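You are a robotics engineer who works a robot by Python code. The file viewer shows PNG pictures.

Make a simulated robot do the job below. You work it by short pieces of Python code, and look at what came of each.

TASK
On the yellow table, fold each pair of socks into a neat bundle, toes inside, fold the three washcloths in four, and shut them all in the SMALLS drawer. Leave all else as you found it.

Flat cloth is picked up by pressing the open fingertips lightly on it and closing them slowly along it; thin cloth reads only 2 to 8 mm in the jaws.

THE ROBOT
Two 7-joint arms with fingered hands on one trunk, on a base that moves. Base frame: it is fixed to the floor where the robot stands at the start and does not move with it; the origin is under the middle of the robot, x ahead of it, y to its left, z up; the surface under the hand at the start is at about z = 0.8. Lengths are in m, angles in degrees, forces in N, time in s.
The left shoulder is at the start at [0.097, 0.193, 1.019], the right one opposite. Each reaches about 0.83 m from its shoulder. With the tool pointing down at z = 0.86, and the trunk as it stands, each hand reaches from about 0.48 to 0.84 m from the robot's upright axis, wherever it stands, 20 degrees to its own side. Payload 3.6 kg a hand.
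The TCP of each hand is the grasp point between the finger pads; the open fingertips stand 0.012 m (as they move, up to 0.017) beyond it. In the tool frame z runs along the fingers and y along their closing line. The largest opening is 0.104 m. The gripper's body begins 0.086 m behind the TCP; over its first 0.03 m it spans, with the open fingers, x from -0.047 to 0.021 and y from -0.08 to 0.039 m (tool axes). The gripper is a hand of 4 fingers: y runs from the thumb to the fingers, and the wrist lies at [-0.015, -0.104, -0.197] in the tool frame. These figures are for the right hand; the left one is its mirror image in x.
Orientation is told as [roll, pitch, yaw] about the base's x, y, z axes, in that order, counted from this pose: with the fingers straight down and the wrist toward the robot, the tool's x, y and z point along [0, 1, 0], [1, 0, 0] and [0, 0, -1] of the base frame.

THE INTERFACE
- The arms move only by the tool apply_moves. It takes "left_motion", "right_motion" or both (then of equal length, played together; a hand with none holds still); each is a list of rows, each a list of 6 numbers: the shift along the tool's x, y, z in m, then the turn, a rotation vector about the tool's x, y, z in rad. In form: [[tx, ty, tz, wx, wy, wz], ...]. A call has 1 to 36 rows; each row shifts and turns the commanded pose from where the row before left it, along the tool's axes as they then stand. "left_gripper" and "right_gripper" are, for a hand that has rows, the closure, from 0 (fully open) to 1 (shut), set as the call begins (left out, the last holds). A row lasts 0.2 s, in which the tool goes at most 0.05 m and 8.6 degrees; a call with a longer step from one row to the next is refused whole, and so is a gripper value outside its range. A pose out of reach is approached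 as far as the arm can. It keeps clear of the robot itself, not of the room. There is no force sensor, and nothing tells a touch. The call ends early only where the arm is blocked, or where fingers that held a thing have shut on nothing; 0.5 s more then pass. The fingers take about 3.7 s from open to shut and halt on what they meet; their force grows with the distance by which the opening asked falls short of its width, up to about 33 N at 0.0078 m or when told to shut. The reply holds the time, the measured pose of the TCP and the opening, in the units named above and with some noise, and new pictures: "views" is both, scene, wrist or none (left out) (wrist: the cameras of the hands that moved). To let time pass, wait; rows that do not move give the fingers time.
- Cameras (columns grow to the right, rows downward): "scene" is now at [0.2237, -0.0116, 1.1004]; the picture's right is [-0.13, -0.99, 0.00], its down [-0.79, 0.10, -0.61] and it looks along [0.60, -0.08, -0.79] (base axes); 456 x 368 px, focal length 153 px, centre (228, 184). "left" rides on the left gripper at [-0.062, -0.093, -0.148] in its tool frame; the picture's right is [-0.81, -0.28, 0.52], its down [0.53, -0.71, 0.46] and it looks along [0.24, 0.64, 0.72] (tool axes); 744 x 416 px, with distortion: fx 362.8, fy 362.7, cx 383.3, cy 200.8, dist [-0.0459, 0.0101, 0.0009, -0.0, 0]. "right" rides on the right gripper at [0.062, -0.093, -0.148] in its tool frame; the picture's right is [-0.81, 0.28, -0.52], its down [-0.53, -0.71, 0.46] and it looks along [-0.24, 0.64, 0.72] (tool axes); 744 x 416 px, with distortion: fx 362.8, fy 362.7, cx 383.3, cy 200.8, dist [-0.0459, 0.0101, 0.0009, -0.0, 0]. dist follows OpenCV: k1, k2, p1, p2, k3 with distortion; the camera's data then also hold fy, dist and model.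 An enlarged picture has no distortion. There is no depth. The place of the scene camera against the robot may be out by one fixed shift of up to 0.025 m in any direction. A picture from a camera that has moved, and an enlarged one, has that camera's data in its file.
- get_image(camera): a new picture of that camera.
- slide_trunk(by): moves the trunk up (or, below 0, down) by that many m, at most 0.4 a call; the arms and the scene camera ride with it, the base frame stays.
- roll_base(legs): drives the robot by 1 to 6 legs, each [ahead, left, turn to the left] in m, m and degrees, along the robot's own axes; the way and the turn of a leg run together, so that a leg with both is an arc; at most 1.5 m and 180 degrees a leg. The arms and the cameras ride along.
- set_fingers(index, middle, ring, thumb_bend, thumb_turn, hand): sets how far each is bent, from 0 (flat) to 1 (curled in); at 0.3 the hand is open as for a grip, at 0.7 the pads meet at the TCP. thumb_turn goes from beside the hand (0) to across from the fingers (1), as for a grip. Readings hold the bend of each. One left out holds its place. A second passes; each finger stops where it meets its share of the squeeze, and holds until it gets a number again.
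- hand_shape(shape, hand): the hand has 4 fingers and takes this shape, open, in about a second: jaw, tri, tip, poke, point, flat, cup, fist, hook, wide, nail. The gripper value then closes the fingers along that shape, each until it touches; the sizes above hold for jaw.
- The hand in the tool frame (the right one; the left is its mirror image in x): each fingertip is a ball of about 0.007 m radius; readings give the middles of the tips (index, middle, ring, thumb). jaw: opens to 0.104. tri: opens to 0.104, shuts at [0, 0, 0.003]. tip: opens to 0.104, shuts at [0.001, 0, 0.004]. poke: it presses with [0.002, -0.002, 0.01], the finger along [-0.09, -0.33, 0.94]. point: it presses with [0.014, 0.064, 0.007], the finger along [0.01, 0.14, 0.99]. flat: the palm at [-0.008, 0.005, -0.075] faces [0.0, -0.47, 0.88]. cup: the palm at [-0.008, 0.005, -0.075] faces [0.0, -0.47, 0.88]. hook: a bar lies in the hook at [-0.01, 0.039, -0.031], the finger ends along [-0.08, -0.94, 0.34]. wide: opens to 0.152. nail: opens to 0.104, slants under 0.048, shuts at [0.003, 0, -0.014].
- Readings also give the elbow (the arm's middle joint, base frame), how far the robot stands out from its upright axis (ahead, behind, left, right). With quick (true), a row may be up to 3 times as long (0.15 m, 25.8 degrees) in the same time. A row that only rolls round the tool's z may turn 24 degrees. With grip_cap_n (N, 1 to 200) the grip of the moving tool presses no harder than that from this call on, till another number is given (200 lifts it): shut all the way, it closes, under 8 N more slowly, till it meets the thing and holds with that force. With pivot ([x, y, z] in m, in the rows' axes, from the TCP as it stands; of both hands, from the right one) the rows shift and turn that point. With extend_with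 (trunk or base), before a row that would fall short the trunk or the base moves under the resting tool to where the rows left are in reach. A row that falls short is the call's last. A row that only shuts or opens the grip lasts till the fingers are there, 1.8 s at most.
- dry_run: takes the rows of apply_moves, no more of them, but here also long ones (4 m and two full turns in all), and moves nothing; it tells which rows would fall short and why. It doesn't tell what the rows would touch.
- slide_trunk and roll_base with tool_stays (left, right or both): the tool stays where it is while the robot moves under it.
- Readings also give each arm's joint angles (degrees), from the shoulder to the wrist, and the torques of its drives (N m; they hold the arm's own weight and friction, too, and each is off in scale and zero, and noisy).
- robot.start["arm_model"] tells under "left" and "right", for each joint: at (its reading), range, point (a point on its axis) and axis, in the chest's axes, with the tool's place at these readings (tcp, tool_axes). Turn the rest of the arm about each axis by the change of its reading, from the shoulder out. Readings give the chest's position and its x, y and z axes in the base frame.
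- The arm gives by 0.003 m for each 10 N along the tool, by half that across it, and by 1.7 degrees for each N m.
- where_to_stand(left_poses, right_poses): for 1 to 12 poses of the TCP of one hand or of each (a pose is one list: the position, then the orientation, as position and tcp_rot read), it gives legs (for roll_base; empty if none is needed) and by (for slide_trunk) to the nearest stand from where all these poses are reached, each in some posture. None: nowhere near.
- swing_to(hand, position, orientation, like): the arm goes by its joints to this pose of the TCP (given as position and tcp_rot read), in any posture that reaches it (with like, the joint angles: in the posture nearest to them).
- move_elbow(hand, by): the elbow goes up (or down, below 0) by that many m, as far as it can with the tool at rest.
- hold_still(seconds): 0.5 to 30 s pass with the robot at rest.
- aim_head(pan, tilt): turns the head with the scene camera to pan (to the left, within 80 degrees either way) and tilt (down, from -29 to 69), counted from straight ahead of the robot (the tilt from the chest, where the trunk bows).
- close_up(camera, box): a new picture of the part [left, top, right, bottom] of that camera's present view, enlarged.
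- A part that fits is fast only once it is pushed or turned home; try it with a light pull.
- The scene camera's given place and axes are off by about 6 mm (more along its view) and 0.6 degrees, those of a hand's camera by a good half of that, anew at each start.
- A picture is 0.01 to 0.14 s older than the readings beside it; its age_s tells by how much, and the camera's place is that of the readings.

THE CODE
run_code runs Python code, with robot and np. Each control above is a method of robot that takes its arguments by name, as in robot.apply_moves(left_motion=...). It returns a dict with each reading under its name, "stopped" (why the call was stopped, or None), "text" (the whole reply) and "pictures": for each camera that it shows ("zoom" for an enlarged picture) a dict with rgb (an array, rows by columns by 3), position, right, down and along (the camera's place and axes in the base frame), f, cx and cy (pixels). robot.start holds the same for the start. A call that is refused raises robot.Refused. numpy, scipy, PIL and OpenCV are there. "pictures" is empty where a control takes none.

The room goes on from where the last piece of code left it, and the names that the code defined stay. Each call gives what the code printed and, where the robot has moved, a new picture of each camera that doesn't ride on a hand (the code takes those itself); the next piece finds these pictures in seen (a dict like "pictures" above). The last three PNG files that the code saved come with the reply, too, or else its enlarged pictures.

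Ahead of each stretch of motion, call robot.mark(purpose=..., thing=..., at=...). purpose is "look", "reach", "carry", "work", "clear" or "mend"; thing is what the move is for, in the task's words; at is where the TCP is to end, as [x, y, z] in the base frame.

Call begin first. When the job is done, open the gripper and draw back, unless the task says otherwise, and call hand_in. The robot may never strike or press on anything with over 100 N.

Request:
begin()

```text
The code runs in /workdir/runs/start0.
t: 0.0
left_position: [0.5651, 0.1387, 0.8909]
left_tcp_rot: [0.0, 0.0, 0.0]
left_grip_width: 0.1036
left_shape: jaw
left_bend: [0.3, 0.3, 0.3, 0.3, 0.97]
left_fingertips: [[-0.0068, 0.0581, 0.0028], [0.0111, 0.0586, 0.0032], [0.0278, 0.0596, 0.0005], [-0.0001, -0.0589, 0.0015]]
left_joint angles: [112.8, 43.4, -59.0, 114.9, 55.0, -96.7, 59.3]
left_joint torques: [13.44, 0.17, 6.87, 1.96, -0.68, 0.48, 0.18]
left_elbow: [0.337, 0.389, 0.974]
right_position: [0.4726, -0.3392, 0.8246]
right_tcp_rot: [0.0, 0.0, 0.0]
right_grip_width: 0.1037
right_shape: jaw
right_bend: [0.3, 0.3, 0.3, 0.3, 0.97]
right_fingertips: [[0.0062, 0.058, 0.003], [-0.0109, 0.0586, 0.0043], [-0.0275, 0.0588, -0.0002], [0.0002, -0.0595, 0.0019]]
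right_joint angles: [-0.8, 88.6, 39.0, 128.1, 65.7, -62.9, 42.7]
right_joint torques: [7.21, 8.09, 6.9, -0.53, -0.38, 0.55, -0.04]
right_elbow: [0.121, -0.505, 1.013]
trunk travel left (down, up): [-0.246, 0.29]
robot x, y, heading: [-0.003, -0.0008, -0.1]
stands out: [0.64, 0.29, 0.46, 0.57]
chest position: [0.0808, -0.0, 1.0309]
chest axes: [[0.7992, 0.0, -0.601], [0.0, 1.0, 0.0], [0.601, 0.0, 0.7992]]
head pan, tilt: [-7.2, 52.5]
at 0 s; pictures: scene
```

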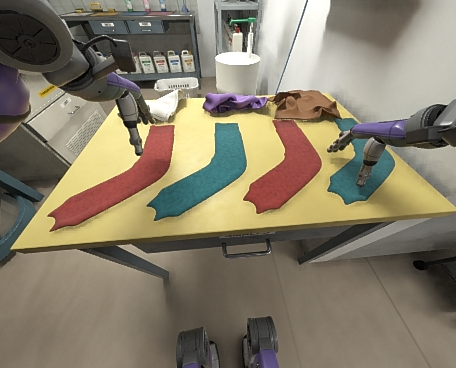

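```python
import json
print(robot.start.keys())
print(robot.start['text'])
print(robot.start['arm_model'])
from PIL import Image
p=robot.get_image(camera='scene')
print({k:v for k,v in p['pictures']['scene'].items() if k!='rgb'})
def save(rgb,name,s=1):
    im=Image.fromarray(rgb)
    if s!=1: im=im.resize((int(im.width*s),int(im.height*s)),Image.LANCZOS)
    im.save(name)
z=robot.close_up(camera='scene',box=[0,60,456,300]); print(z['pictures']['zoom']['rgb'].shape); save(z['pictures']['zoom']['rgb'],'a.png')
z=robot.close_up(camera='scene',box=[130,70,350,140]); save(z['pictures']['zoom']['rgb'],'b.png')
z=robot.close_up(camera='scene',box=[120,210,340,290]); save(z['pictures']['zoom']['rgb'],'c.png')
```

```text
dict_keys(['stopped', 'text', 't', 'left_position', 'left_tcp_rot', 'left_grip_width', 'left_shape', 'left_bend', 'left_fingertips', 'left_joint angles', 'left_joint torques', 'left_elbow', 'right_position', 'right_tcp_rot', 'right_grip_width', 'right_shape', 'right_bend', 'right_fingertips', 'right_joint angles', 'right_joint torques', 'right_elbow', 'trunk travel left (down, up)', 'robot x, y, heading', 'stands out', 'chest position', 'chest axes', 'head pan, tilt', 'pictures', 'arm_model'])
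t: 0.0
left_position: [0.5651, 0.1387, 0.8909]
left_tcp_rot: [0.0, 0.0, 0.0]
left_grip_width: 0.1036
left_shape: jaw
left_bend: [0.3, 0.3, 0.3, 0.3, 0.97]
left_fingertips: [[-0.0068, 0.0581, 0.0028], [0.0111, 0.0586, 0.0032], [0.0278, 0.0596, 0.0005], [-0.0001, -0.0589, 0.0015]]
left_joint angles: [112.8, 43.4, -59.0, 114.9, 55.0, -96.7, 59.3]
left_joint torques: [13.44, 0.17, 6.87, 1.96, -0.68, 0.48, 0.18]
left_elbow: [0.337, 0.389, 0.974]
right_position: [0.4726, -0.3392, 0.8246]
right_tcp_rot: [0.0, 0.0, 0.0]
right_grip_width: 0.1037
right_shape: jaw
right_bend: [0.3, 0.3, 0.3, 0.3, 0.97]
right_fingertips: [[0.0062, 0.058, 0.003], [-0.0109, 0.0586, 0.0043], [-0.0275, 0.0588, -0.0002], [0.0002, -0.0595, 0.0019]]
right_joint angles: [-0.8, 88.6, 39.0, 128.1, 65.7, -62.9, 42.7]
right_joint torques: [7.21, 8.09, 6.9, -0.53, -0.38, 0.55, -0.04]
right_elbow: [0.121, -0.505, 1.013]
trunk travel left (down, up): [-0.246, 0.29]
robot x, y, heading: [-0.003, -0.0008, -0.1]
stands out: [0.64, 0.29, 0.46, 0.57]
chest position: [0.0808, -0.0, 1.0309]
chest axes: [[0.7992, 0.0, -0.601], [0.0, 1.0, 0.0], [0.601, 0.0, 0.7992]]
head pan, tilt: [-7.2, 52.5]
{'left': {'at': [112.83, 43.44, -59.0, 114.93, 54.98, -96.65, 59.28], 'range': [[-66.0, 170.0], [-23.0, 147.0], [-147.0, 147.0], [2.0, 144.0], [-164.0, 164.0], [-115.0, 115.0], [-172.0, 172.0]], 'point': [[0.02, 0.1246, 0.0], [0.02, 0.1926, 0.0], [0.0826, 0.257, 0.0264], [0.2388, 0.389, 0.1084], [0.2634, 0.3208, 0.1723], [0.2692, 0.1535, 0.274], [0.322, 0.1535, 0.2588]], 'axis': [[0.0, -1.0, 0.0], [-0.388, 0.0, 0.9217], [-0.6693, -0.6876, -0.2817], [0.6589, -0.374, -0.6526], [-0.0293, 0.8542, -0.5191], [-0.2373, -0.5104, -0.8265], [-0.9611, -0.0006, 0.2764]], 'slides': [False, False, False, False, False, False, False], 'tcp': [0.4712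, 0.1386, 0.1792], 'tool_axes': [[-0.0005, 1.0, 0.0007], [0.7991, -0.0001, 0.6012], [0.6012, 0.0008, -0.7991]]}, 'right': {'at': [-0.78, 88.56, 38.99, 128.09, 65.74, -62.9, 42.72], 'range': [[-66.0, 170.0], [-23.0, 147.0], [-147.0, 147.0], [2.0, 144.0], [-164.0, 164.0], [-115.0, 115.0], [-172.0, 172.0]], 'point': [[0.02, -0.1246, 0.0], [0.02, -0.1926, 0.0], [0.02, -0.2862, -0.0023], [0.0428, -0.505, 0.0102], [0.1139, -0.4725, 0.067], [0.2351, -0.3542, 0.1654], [0.2879, -0.3542, 0.1502]], 'axis': [[0.0, -1.0, 0.0], [-0.9999, 0.0, 0.0136], [-0.0003, -0.9997, -0.0251], [-0.6185, -0.0195, 0.7855], [0.6186, 0.6043, 0.5021], [0.1876, -0.7342, 0.6525], [0.961, -0.0002, -0.2764]], 'slides': [False, False, False, False, False, False, False], 'tcp': [0.4371, -0.3392, 0.0705], 'tool_axes': [[0.0, 1.0, -0.0007], [0.7991, 0.0004, 0.6011], [0.6011, -0.0006, -0.7991]]}}
{'position': array([ 0.2237, -0.0116,  1.1004]), 'right': array([-0.1252, -0.9921,  0.    ]), 'down': array([-0.7875,  0.0994, -0.6083]), 'along': array([ 0.6035, -0.0762, -0.7937]), 'f': 152.9, 'cx': 228.0, 'cy': 184.0, 'age_s': 0.033}
(368, 456, 3)
at 0 s; pictures: a.png, b.png, c.png
```

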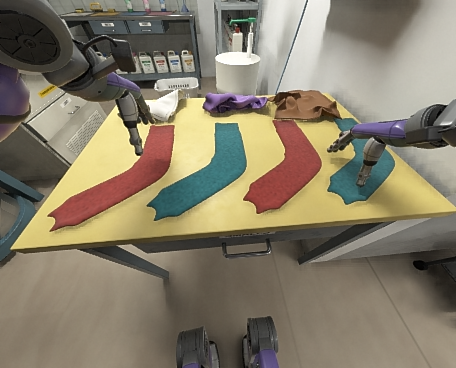

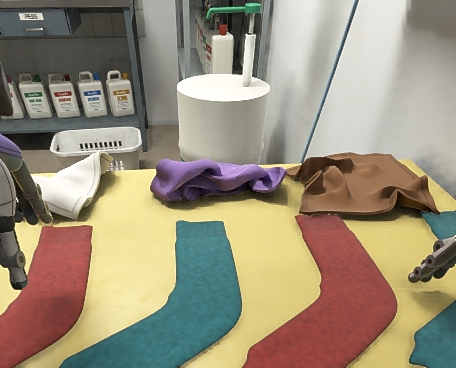

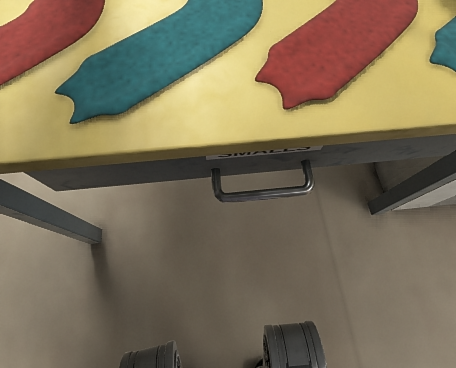

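```python
for c in ['left','right']:
    p=robot.get_image(camera=c); print(p['pictures'].keys()); save(p['pictures'][c]['rgb'],c+'.png',1.3)
    print({k:v for k,v in p['pictures'][c].items() if k!='rgb'})
save(robot.get_image(camera='scene')['pictures']['scene']['rgb'],'a.png',3)
```

```text
dict_keys(['left'])
{'position': array([0.4736, 0.0764, 1.0383]), 'right': array([-0.2748, -0.8092, -0.5193]), 'down': array([-0.713 ,  0.5338, -0.4547]), 'along': array([ 0.6451,  0.2453, -0.7236]), 'f': 362.8, 'cx': 383.3, 'cy': 200.8, 'fy': 362.7, 'dist': array([-0.0459,  0.0101,  0.0009, -0.    ,  0.    ]), 'model': 'radial', 'age_s': 0.041}
dict_keys(['right'])
{'position': array([ 0.3807, -0.2771,  0.9728]), 'right': array([ 0.2754, -0.8106,  0.5169]), 'down': array([-0.7128, -0.5329, -0.456 ]), 'along': array([ 0.6451, -0.2429, -0.7245]), 'f': 362.8, 'cx': 383.3, 'cy': 200.8, 'fy': 362.7, 'dist': array([-0.0459,  0.0101,  0.0009, -0.    ,  0.    ]), 'model': 'radial', 'age_s': 0.031}
at 0 s; pictures: left.png, right.png, a.png
```

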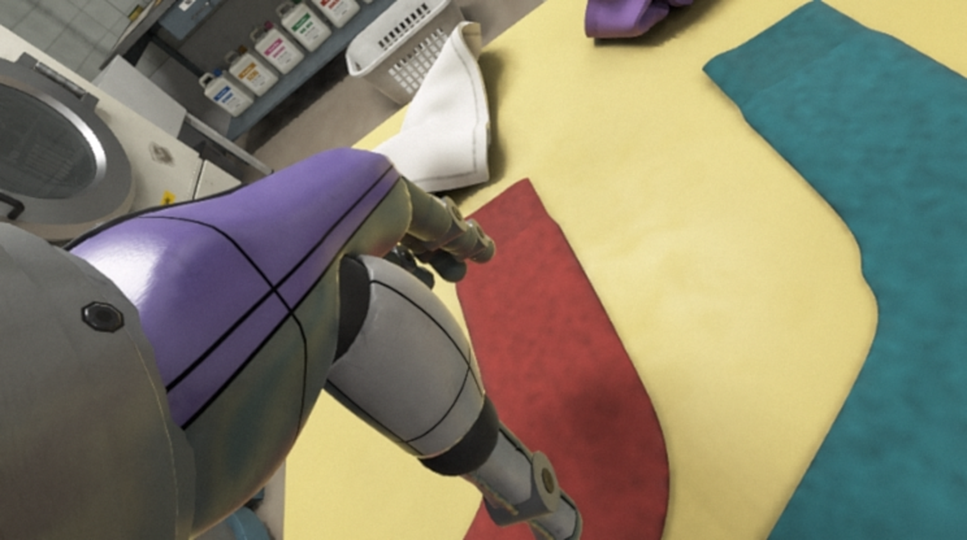

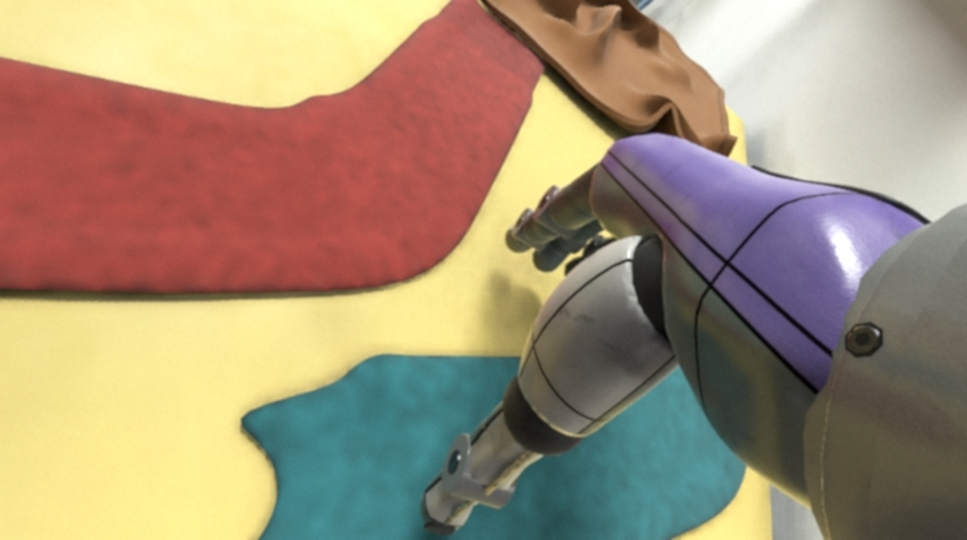

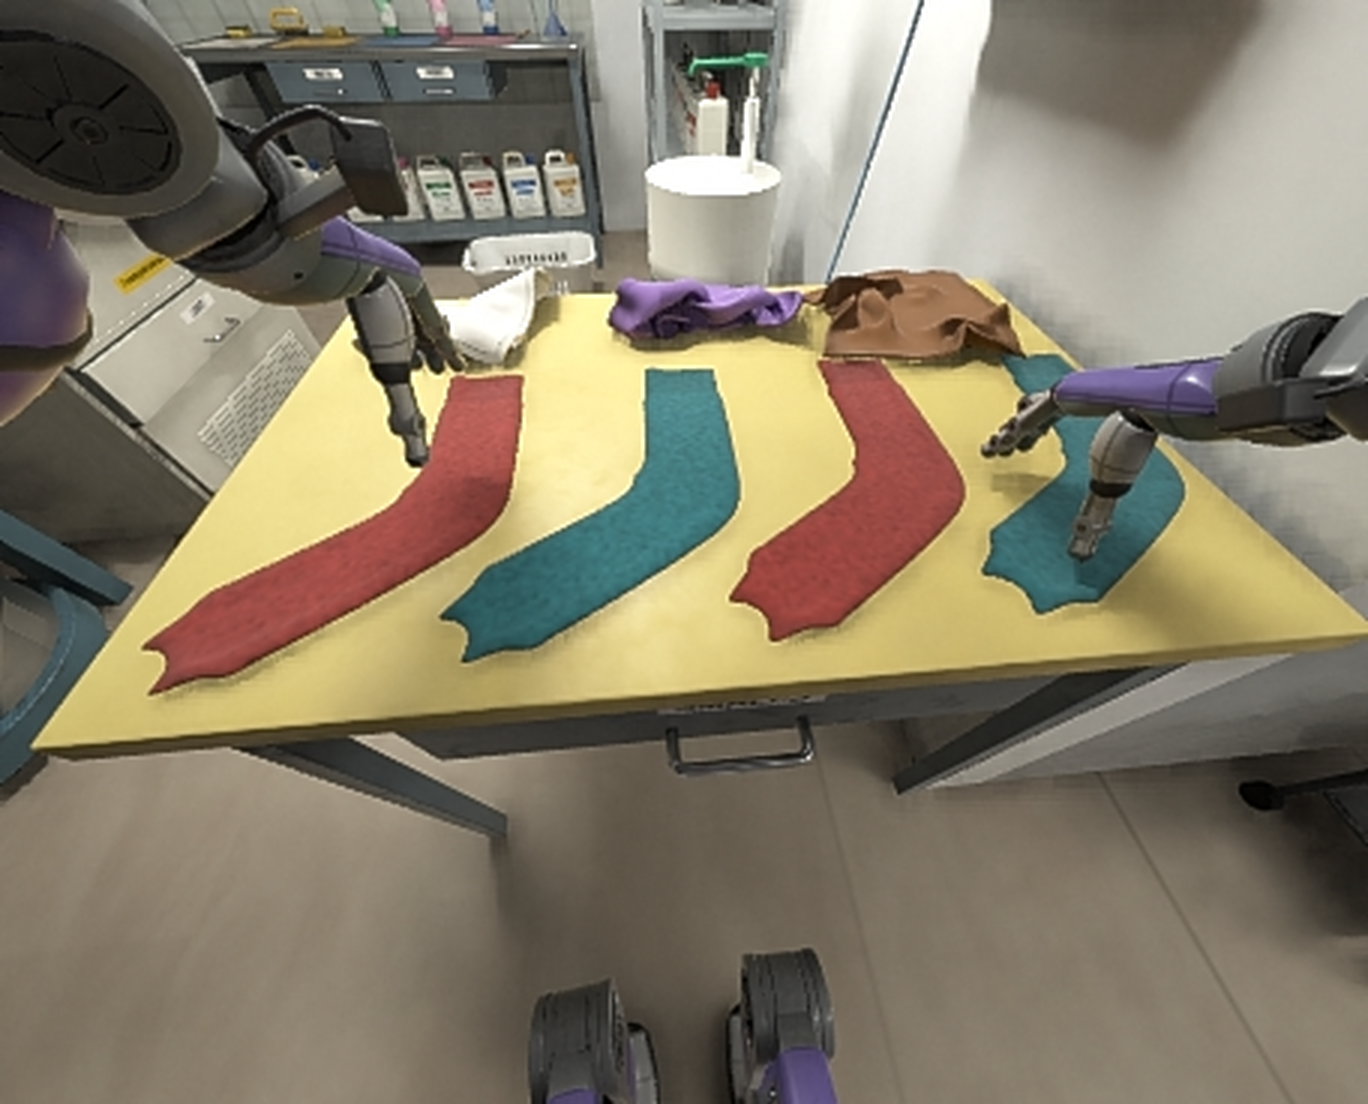

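```python
import cv2
from PIL import ImageDraw
from scipy.spatial.transform import Rotation as Rot
def K_of(p): return np.array([[p['f'],0,p['cx']],[0,p.get('fy',p['f']),p['cy']],[0,0,1.]])
def R_of(p): return np.stack([p['right'],p['down'],p['along']],1)
def ray(p,u,v):
    d=p.get('dist',None)
    if d is not None:
        x,y=cv2.undistortPoints(np.array([[[u,v]]],float),K_of(p),np.array(d,float))[0,0]
    else: x,y=(u-p['cx'])/p['f'],(v-p['cy'])/p.get('fy',p['f'])
    r=R_of(p)@np.array([x,y,1.]); return r/np.linalg.norm(r)
def hit(p,u,v,z):
    r=ray(p,u,v); o=np.array(p['position']); return o+r*(z-o[2])/r[2]
def proj(p,P):
    P=np.asarray(P,float); c=(P-np.array(p['position']))@R_of(p)
    zc=c[...,2]; x=c[...,0]/zc; y=c[...,1]/zc
    d=p.get('dist',None)
    if d is not None:
        k1,k2,p1,p2,k3=d; r2=x*x+y*y; r2=np.minimum(r2,4); s=1+k1*r2+k2*r2**2+k3*r2**3
        x,y=x*s+2*p1*x*y+p2*(r2+2*x*x), y*s+p1*(r2+2*y*y)+2*p2*x*y
    u=x*p['f']+p['cx']; v=y*p.get('fy',p['f'])+p['cy']
    u=np.where(zc>0.01,u,-1e4)
    return np.stack([u,v],-1)
def tri(obs):
    A=np.zeros((3,3)); b=np.zeros(3)
    for p,u,v in obs:
        r=ray(p,u,v); M=np.eye(3)-np.outer(r,r); A+=M; b+=M@np.array(p['position'])
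    X=np.linalg.solve(A,b)
    return X,[np.linalg.norm(np.cross(X-p['position'],ray(p,u,v))) for p,u,v in obs]
def ortho(ps,z,xr=(0.25,1.0),yr=(-0.6,0.5),s=1200):
    if isinstance(ps,dict): ps=[ps]
    H=int((xr[1]-xr[0])*s); W=int((yr[1]-yr[0])*s)
    X=xr[1]-(np.arange(H)+0.5)/s; Y=yr[1]-(np.arange(W)+0.5)/s
    P=np.stack([np.repeat(X[:,None],W,1),np.repeat(Y[None],H,0),np.full((H,W),z)],-1)
    out=np.zeros((H,W,3),np.uint8)
    for p in ps:
        uv=proj(p,P).astype(np.float32); h,w=p['rgb'].shape[:2]
        m=(uv[...,0]>=0)&(uv[...,0]<=w-1)&(uv[...,1]>=0)&(uv[...,1]<=h-1)
        im=cv2.remap(np.ascontiguousarray(p['rgb']),uv[...,0],uv[...,1],cv2.INTER_CUBIC)
        out[m]=im[m]
    return out
def grid(im,xr,yr,s,step=0.05,pts=()):
    I=Image.fromarray(im).convert('RGBA'); O=Image.new('RGBA',I.size); d=ImageDraw.Draw(O)
    for x in np.arange(np.ceil(xr[0]/step)*step,xr[1],step):
        r=(xr[1]-x)*s; d.line([(0,r),(I.width,r)],fill=(0,0,0,60)); d.text((2,r+1),'%.2f'%x,fill=(0,0,255,255))
    for y in np.arange(np.ceil(yr[0]/step)*step,yr[1],step):
        c=(yr[1]-y)*s; d.line([(c,0),(c,I.height)],fill=(0,0,0,60)); d.text((c+2,2),'%.2f'%y,fill=(0,0,255,255))
    for q in pts:
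        c=(yr[1]-q[1])*s; r=(xr[1]-q[0])*s; d.ellipse([c-3,r-3,c+3,r+3],fill=(0,255,0,255))
    return np.array(Image.alpha_composite(I,O).convert('RGB'))
def pic(c): return robot.get_image(camera=c)['pictures'][c]
def zoom(c,box): return robot.close_up(camera=c,box=[int(round(b)) for b in box])['pictures']['zoom']
S0=pic('scene'); L0=pic('left'); R0=pic('right')
for n,p in [('a',S0),('b',L0),('c',R0)]:
    save(grid(ortho(p,0.8,(0.25,1.0),(-0.6,0.5),1100),(0.25,1.0),(-0.6,0.5),1100),n+'.png')
z=zoom('scene',[130,70,244,162]); print({k:v for k,v in z.items() if k!='rgb'})
```

```text
{'position': array([ 0.2237, -0.0116,  1.1004]), 'right': array([-0.1252, -0.9921,  0.    ]), 'down': array([-0.7875,  0.0994, -0.6083]), 'along': array([ 0.6035, -0.0762, -0.7937]), 'f': 611.7, 'cx': 392.0, 'cy': 456.0, 'age_s': 0.033}
at 0 s; pictures: a.png, b.png, c.png
```

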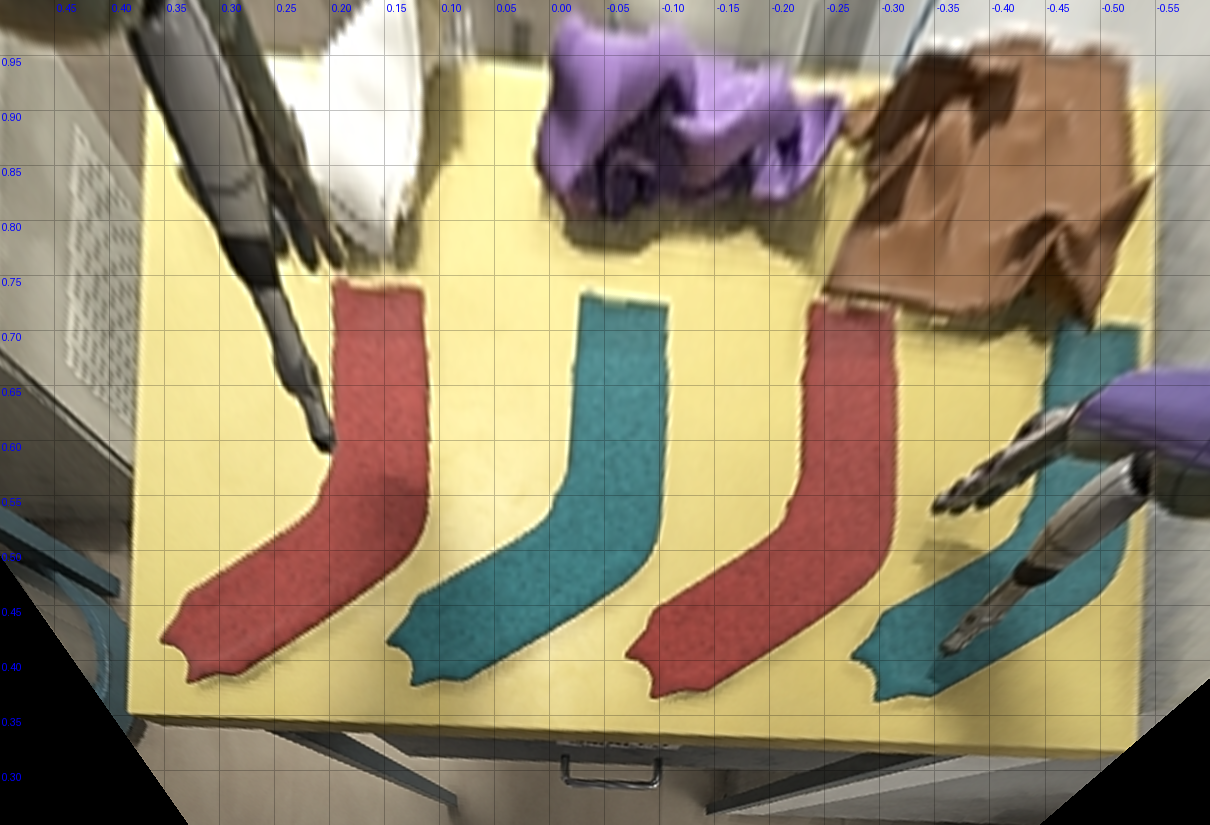

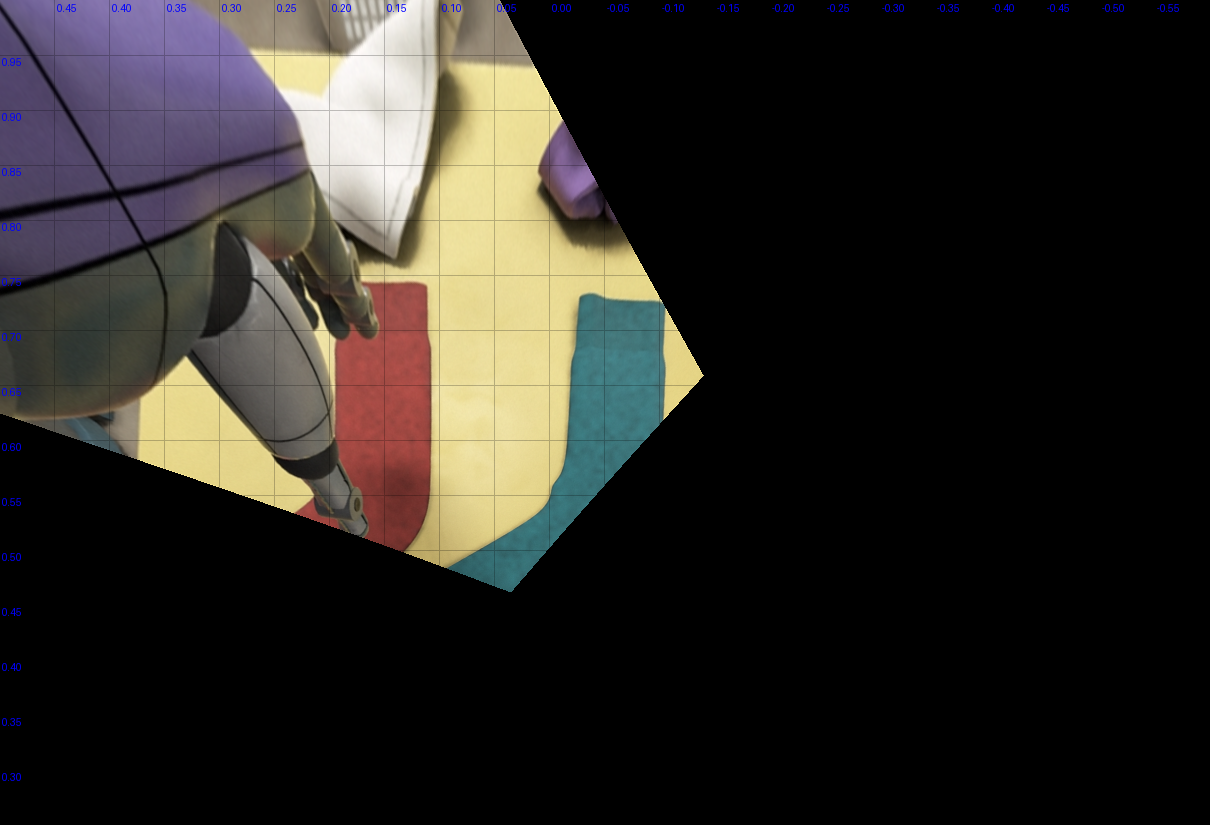

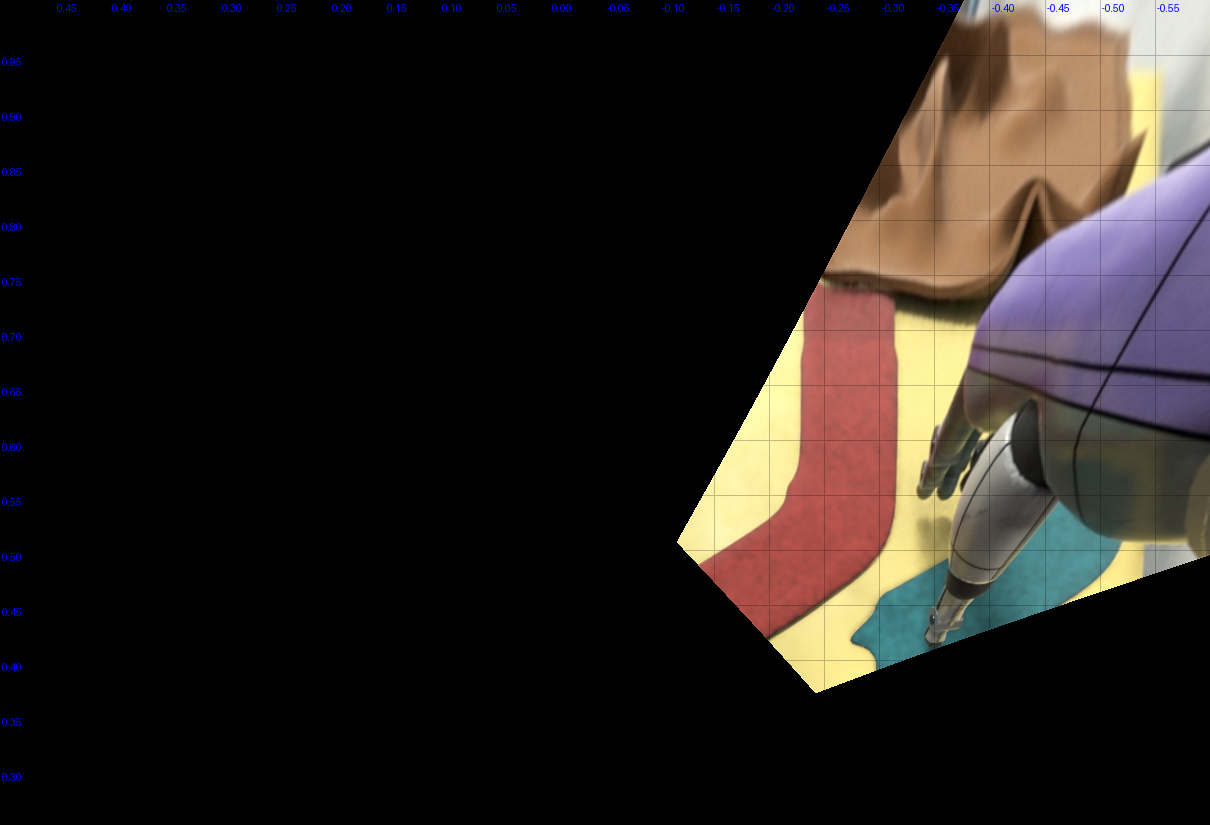

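```python
R_0=np.array([[0,1,0],[1,0,0],[0,0,-1.]]).T
def Rm(rpy): return Rot.from_euler('xyz',rpy,degrees=True).as_matrix()@R_0
def rpy_of(R): return Rot.from_matrix(R@R_0.T).as_euler('xyz',degrees=True)
st=robot.start
def tips(st,h): return np.array(st[h+'_position'])+np.array(st[h+'_fingertips'])@Rm(st[h+'_tcp_rot']).T
def ann(p,P,name,s=2,r=0.007):
    I=Image.fromarray(p['rgb']).resize((p['rgb'].shape[1]*s,p['rgb'].shape[0]*s),Image.LANCZOS); d=ImageDraw.Draw(I)
    for i,q in enumerate(P):
        u,v=(proj(p,q)+0.5)*s; rr=r*p['f']/np.dot(np.array(q)-p['position'],p['along'])*s
        d.ellipse([u-rr,v-rr,u+rr,v+rr],outline=(0,255,0)); d.text((u+rr,v),str(i),fill=(0,255,0))
    I.save(name)
zl=zoom('scene',[105,100,181,161]); zr=zoom('scene',[315,130,391,191])
ann(zl,tips(st,'left'),'a.png'); ann(zr,tips(st,'right'),'b.png')
ann(R0,tips(st,'right'),'c.png')
print(tips(st,'left'),tips(st,'right'))
```

```text
[[0.6232 0.1319 0.8881]
 [0.6237 0.1498 0.8877]
 [0.6247 0.1665 0.8904]
 [0.5062 0.1386 0.8894]] [[ 0.5306 -0.333   0.8216]
 [ 0.5312 -0.3501  0.8203]
 [ 0.5314 -0.3667  0.8248]
 [ 0.4131 -0.339   0.8227]]
at 0 s; pictures: a.png, b.png, c.png
```

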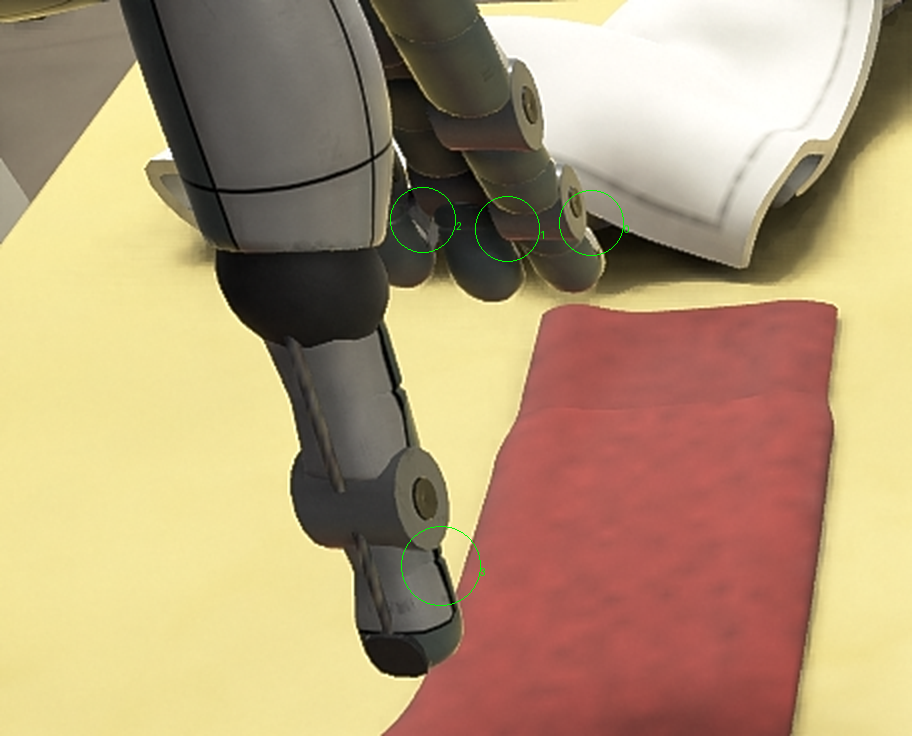

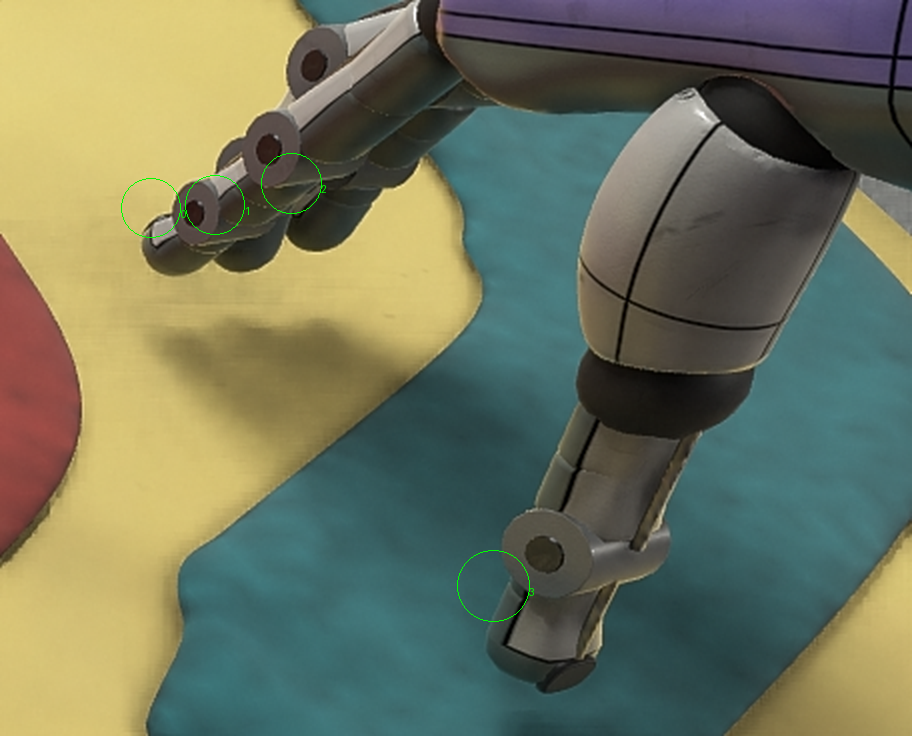

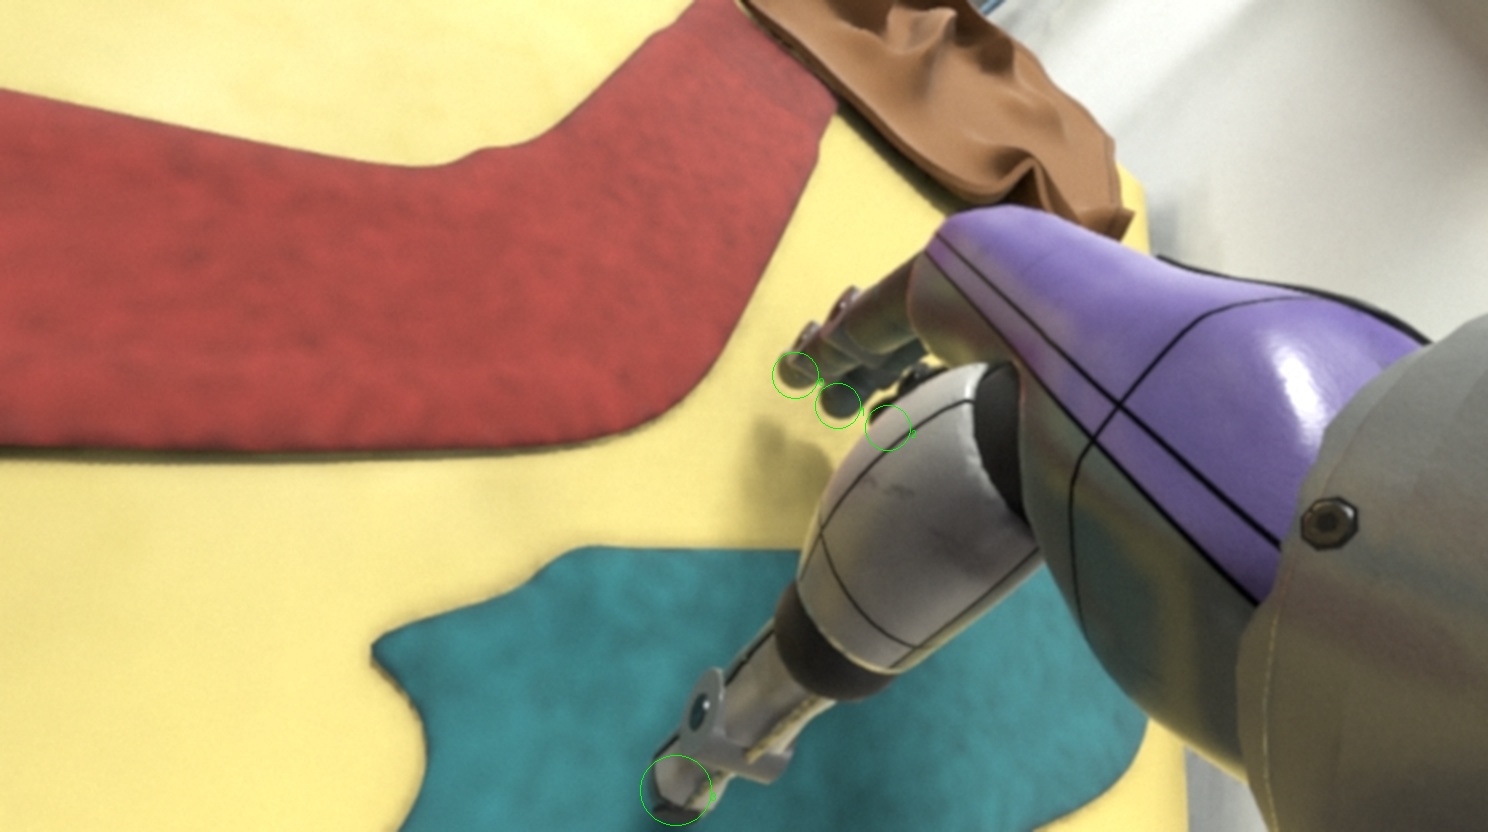

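```python
from scipy.optimize import least_squares
obs=[]
for q,uv in zip(tips(st,'left'),[(568,258),(487,266),(402,254),(418,635)]): obs.append((zl,q,np.array(uv)/2-0.5))
for q,uv in zip(tips(st,'right'),[(176,243),(245,239),(320,218),(526,648)]): obs.append((zr,q,np.array(uv)/2-0.5))
def corr(p,x):
    q=dict(p); R=R_of(p); q['position']=np.array(p['position'])+x[:3]
    R=R@Rot.from_rotvec(x[3:6]).as_matrix(); q['right'],q['down'],q['along']=R.T; return q
def res(x):
    r=[(proj(corr(p,x),q)-uv)/2 for p,q,uv in obs]
    return np.concatenate(r+[x[:3]/0.02,x[3:]/np.radians(0.5)])
f=least_squares(res,np.zeros(6)); print(f.x[:3],np.degrees(f.x[3:]),np.round(f.fun,1))
CX=f.x
def scene_hi(box=(0,70,456,270),n=4):
    out=[]; w=456/n; h=368/n
    u=box[0]
    while True:
        v=box[1]
        while True:
            uu=min(u,456-w); vv=min(v,368-h)
            out.append(corr(zoom('scene',[uu,vv,uu+w,vv+h]),CX))
            if v+h>=box[3]: break
            v+=h-3
        if u+w>=box[2]: break
        u+=w-3
    return out
SH=scene_hi()
XR=(0.28,1.0);YR=(-0.6,0.45)
for n,z in [('a',0.8)]:
    A=ortho(SH,z,XR,YR,1300); save(grid(A,XR,YR,1300),'a.png')
    B=ortho([L0,R0],z,XR,YR,1300); save(grid((A//2+B//2),XR,YR,1300),'b.png')
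```

```text
[ 0.01860333 -0.0020197   0.00574962] [-1.00430409 -0.03909273  0.09424838] [ 0.9  0.4 -0.3  0.  -0.7  0.8 -0.  -1.2  0.4  0.4 -0.6  0.4  0.2  0.2
  0.2 -0.7  0.9 -0.1  0.3 -2.  -0.1  0.2]
at 0 s; pictures: a.png, b.png
```

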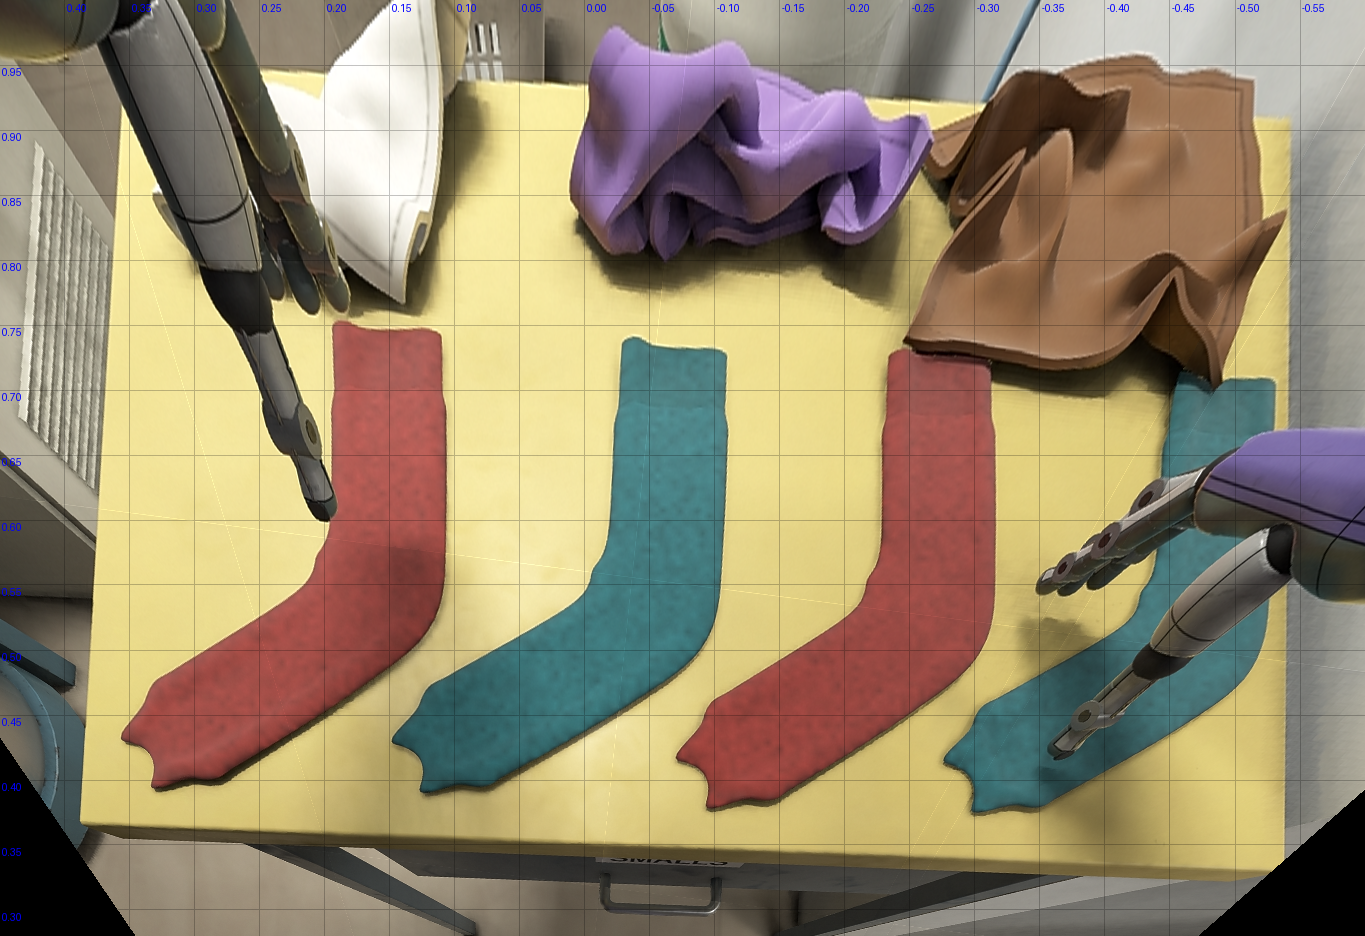

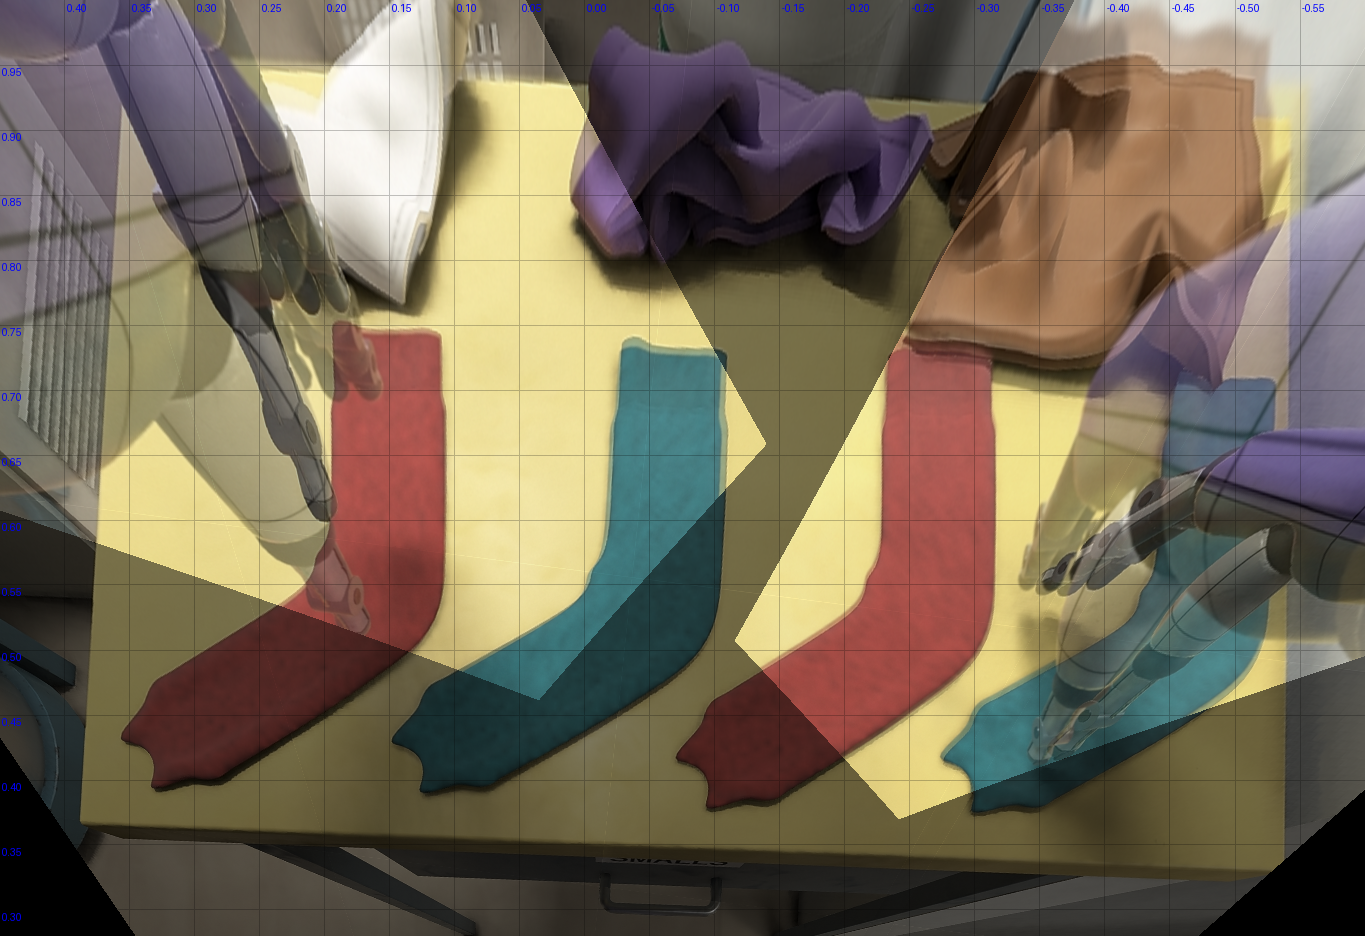

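```python
import datetime
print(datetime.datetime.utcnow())
def mosaic(ims,name,cols=2,s=1):
    h=max(i.shape[0] for i in ims); w=max(i.shape[1] for i in ims); rows=(len(ims)+cols-1)//cols
    o=np.zeros((rows*h,cols*w,3),np.uint8)
    for k,i in enumerate(ims): o[k//cols*h:k//cols*h+i.shape[0],k%cols*w:k%cols*w+i.shape[1]]=i
    save(o,name,s)
mosaic([zoom('scene',b)['rgb'] for b in ([120,75,196,136],[195,75,271,136],[265,75,341,136],[140,180,216,241])],'a.png',2,1.6)
save(zoom('left',[270,0,420,170])['rgb'],'b.png',1.3)
save(zoom('right',[360,0,600,135])['rgb'],'c.png',1.3)
for lp,rp in [([[0.43,0.31,0.8,0,0,0],[0.42,-0.11,0.8,0,0,0]],[[0.72,0.15,0.8,0,0,0],[0.71,-0.27,0.8,0,0,0]]),
              ([[0.43,0.31,0.8,0,0,-60],[0.42,-0.11,0.8,0,0,-60]],[[0.72,0.15,0.8,0,0,45],[0.71,-0.27,0.8,0,0,45]])]:
    print(robot.where_to_stand(left_poses=lp,right_poses=rp)['text'])
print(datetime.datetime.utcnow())
```

```text
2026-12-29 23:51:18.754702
legs: [[0.075, 0.0, 0.0], [0.0, 0.0, 30.0]]
by: 0.1
legs: [[0.075, 0.0, 0.0], [0.0, 0.0, 15.0]]
by: -0.1
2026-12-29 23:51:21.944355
at 0 s; pictures: scene, a.png, b.png, c.png
```

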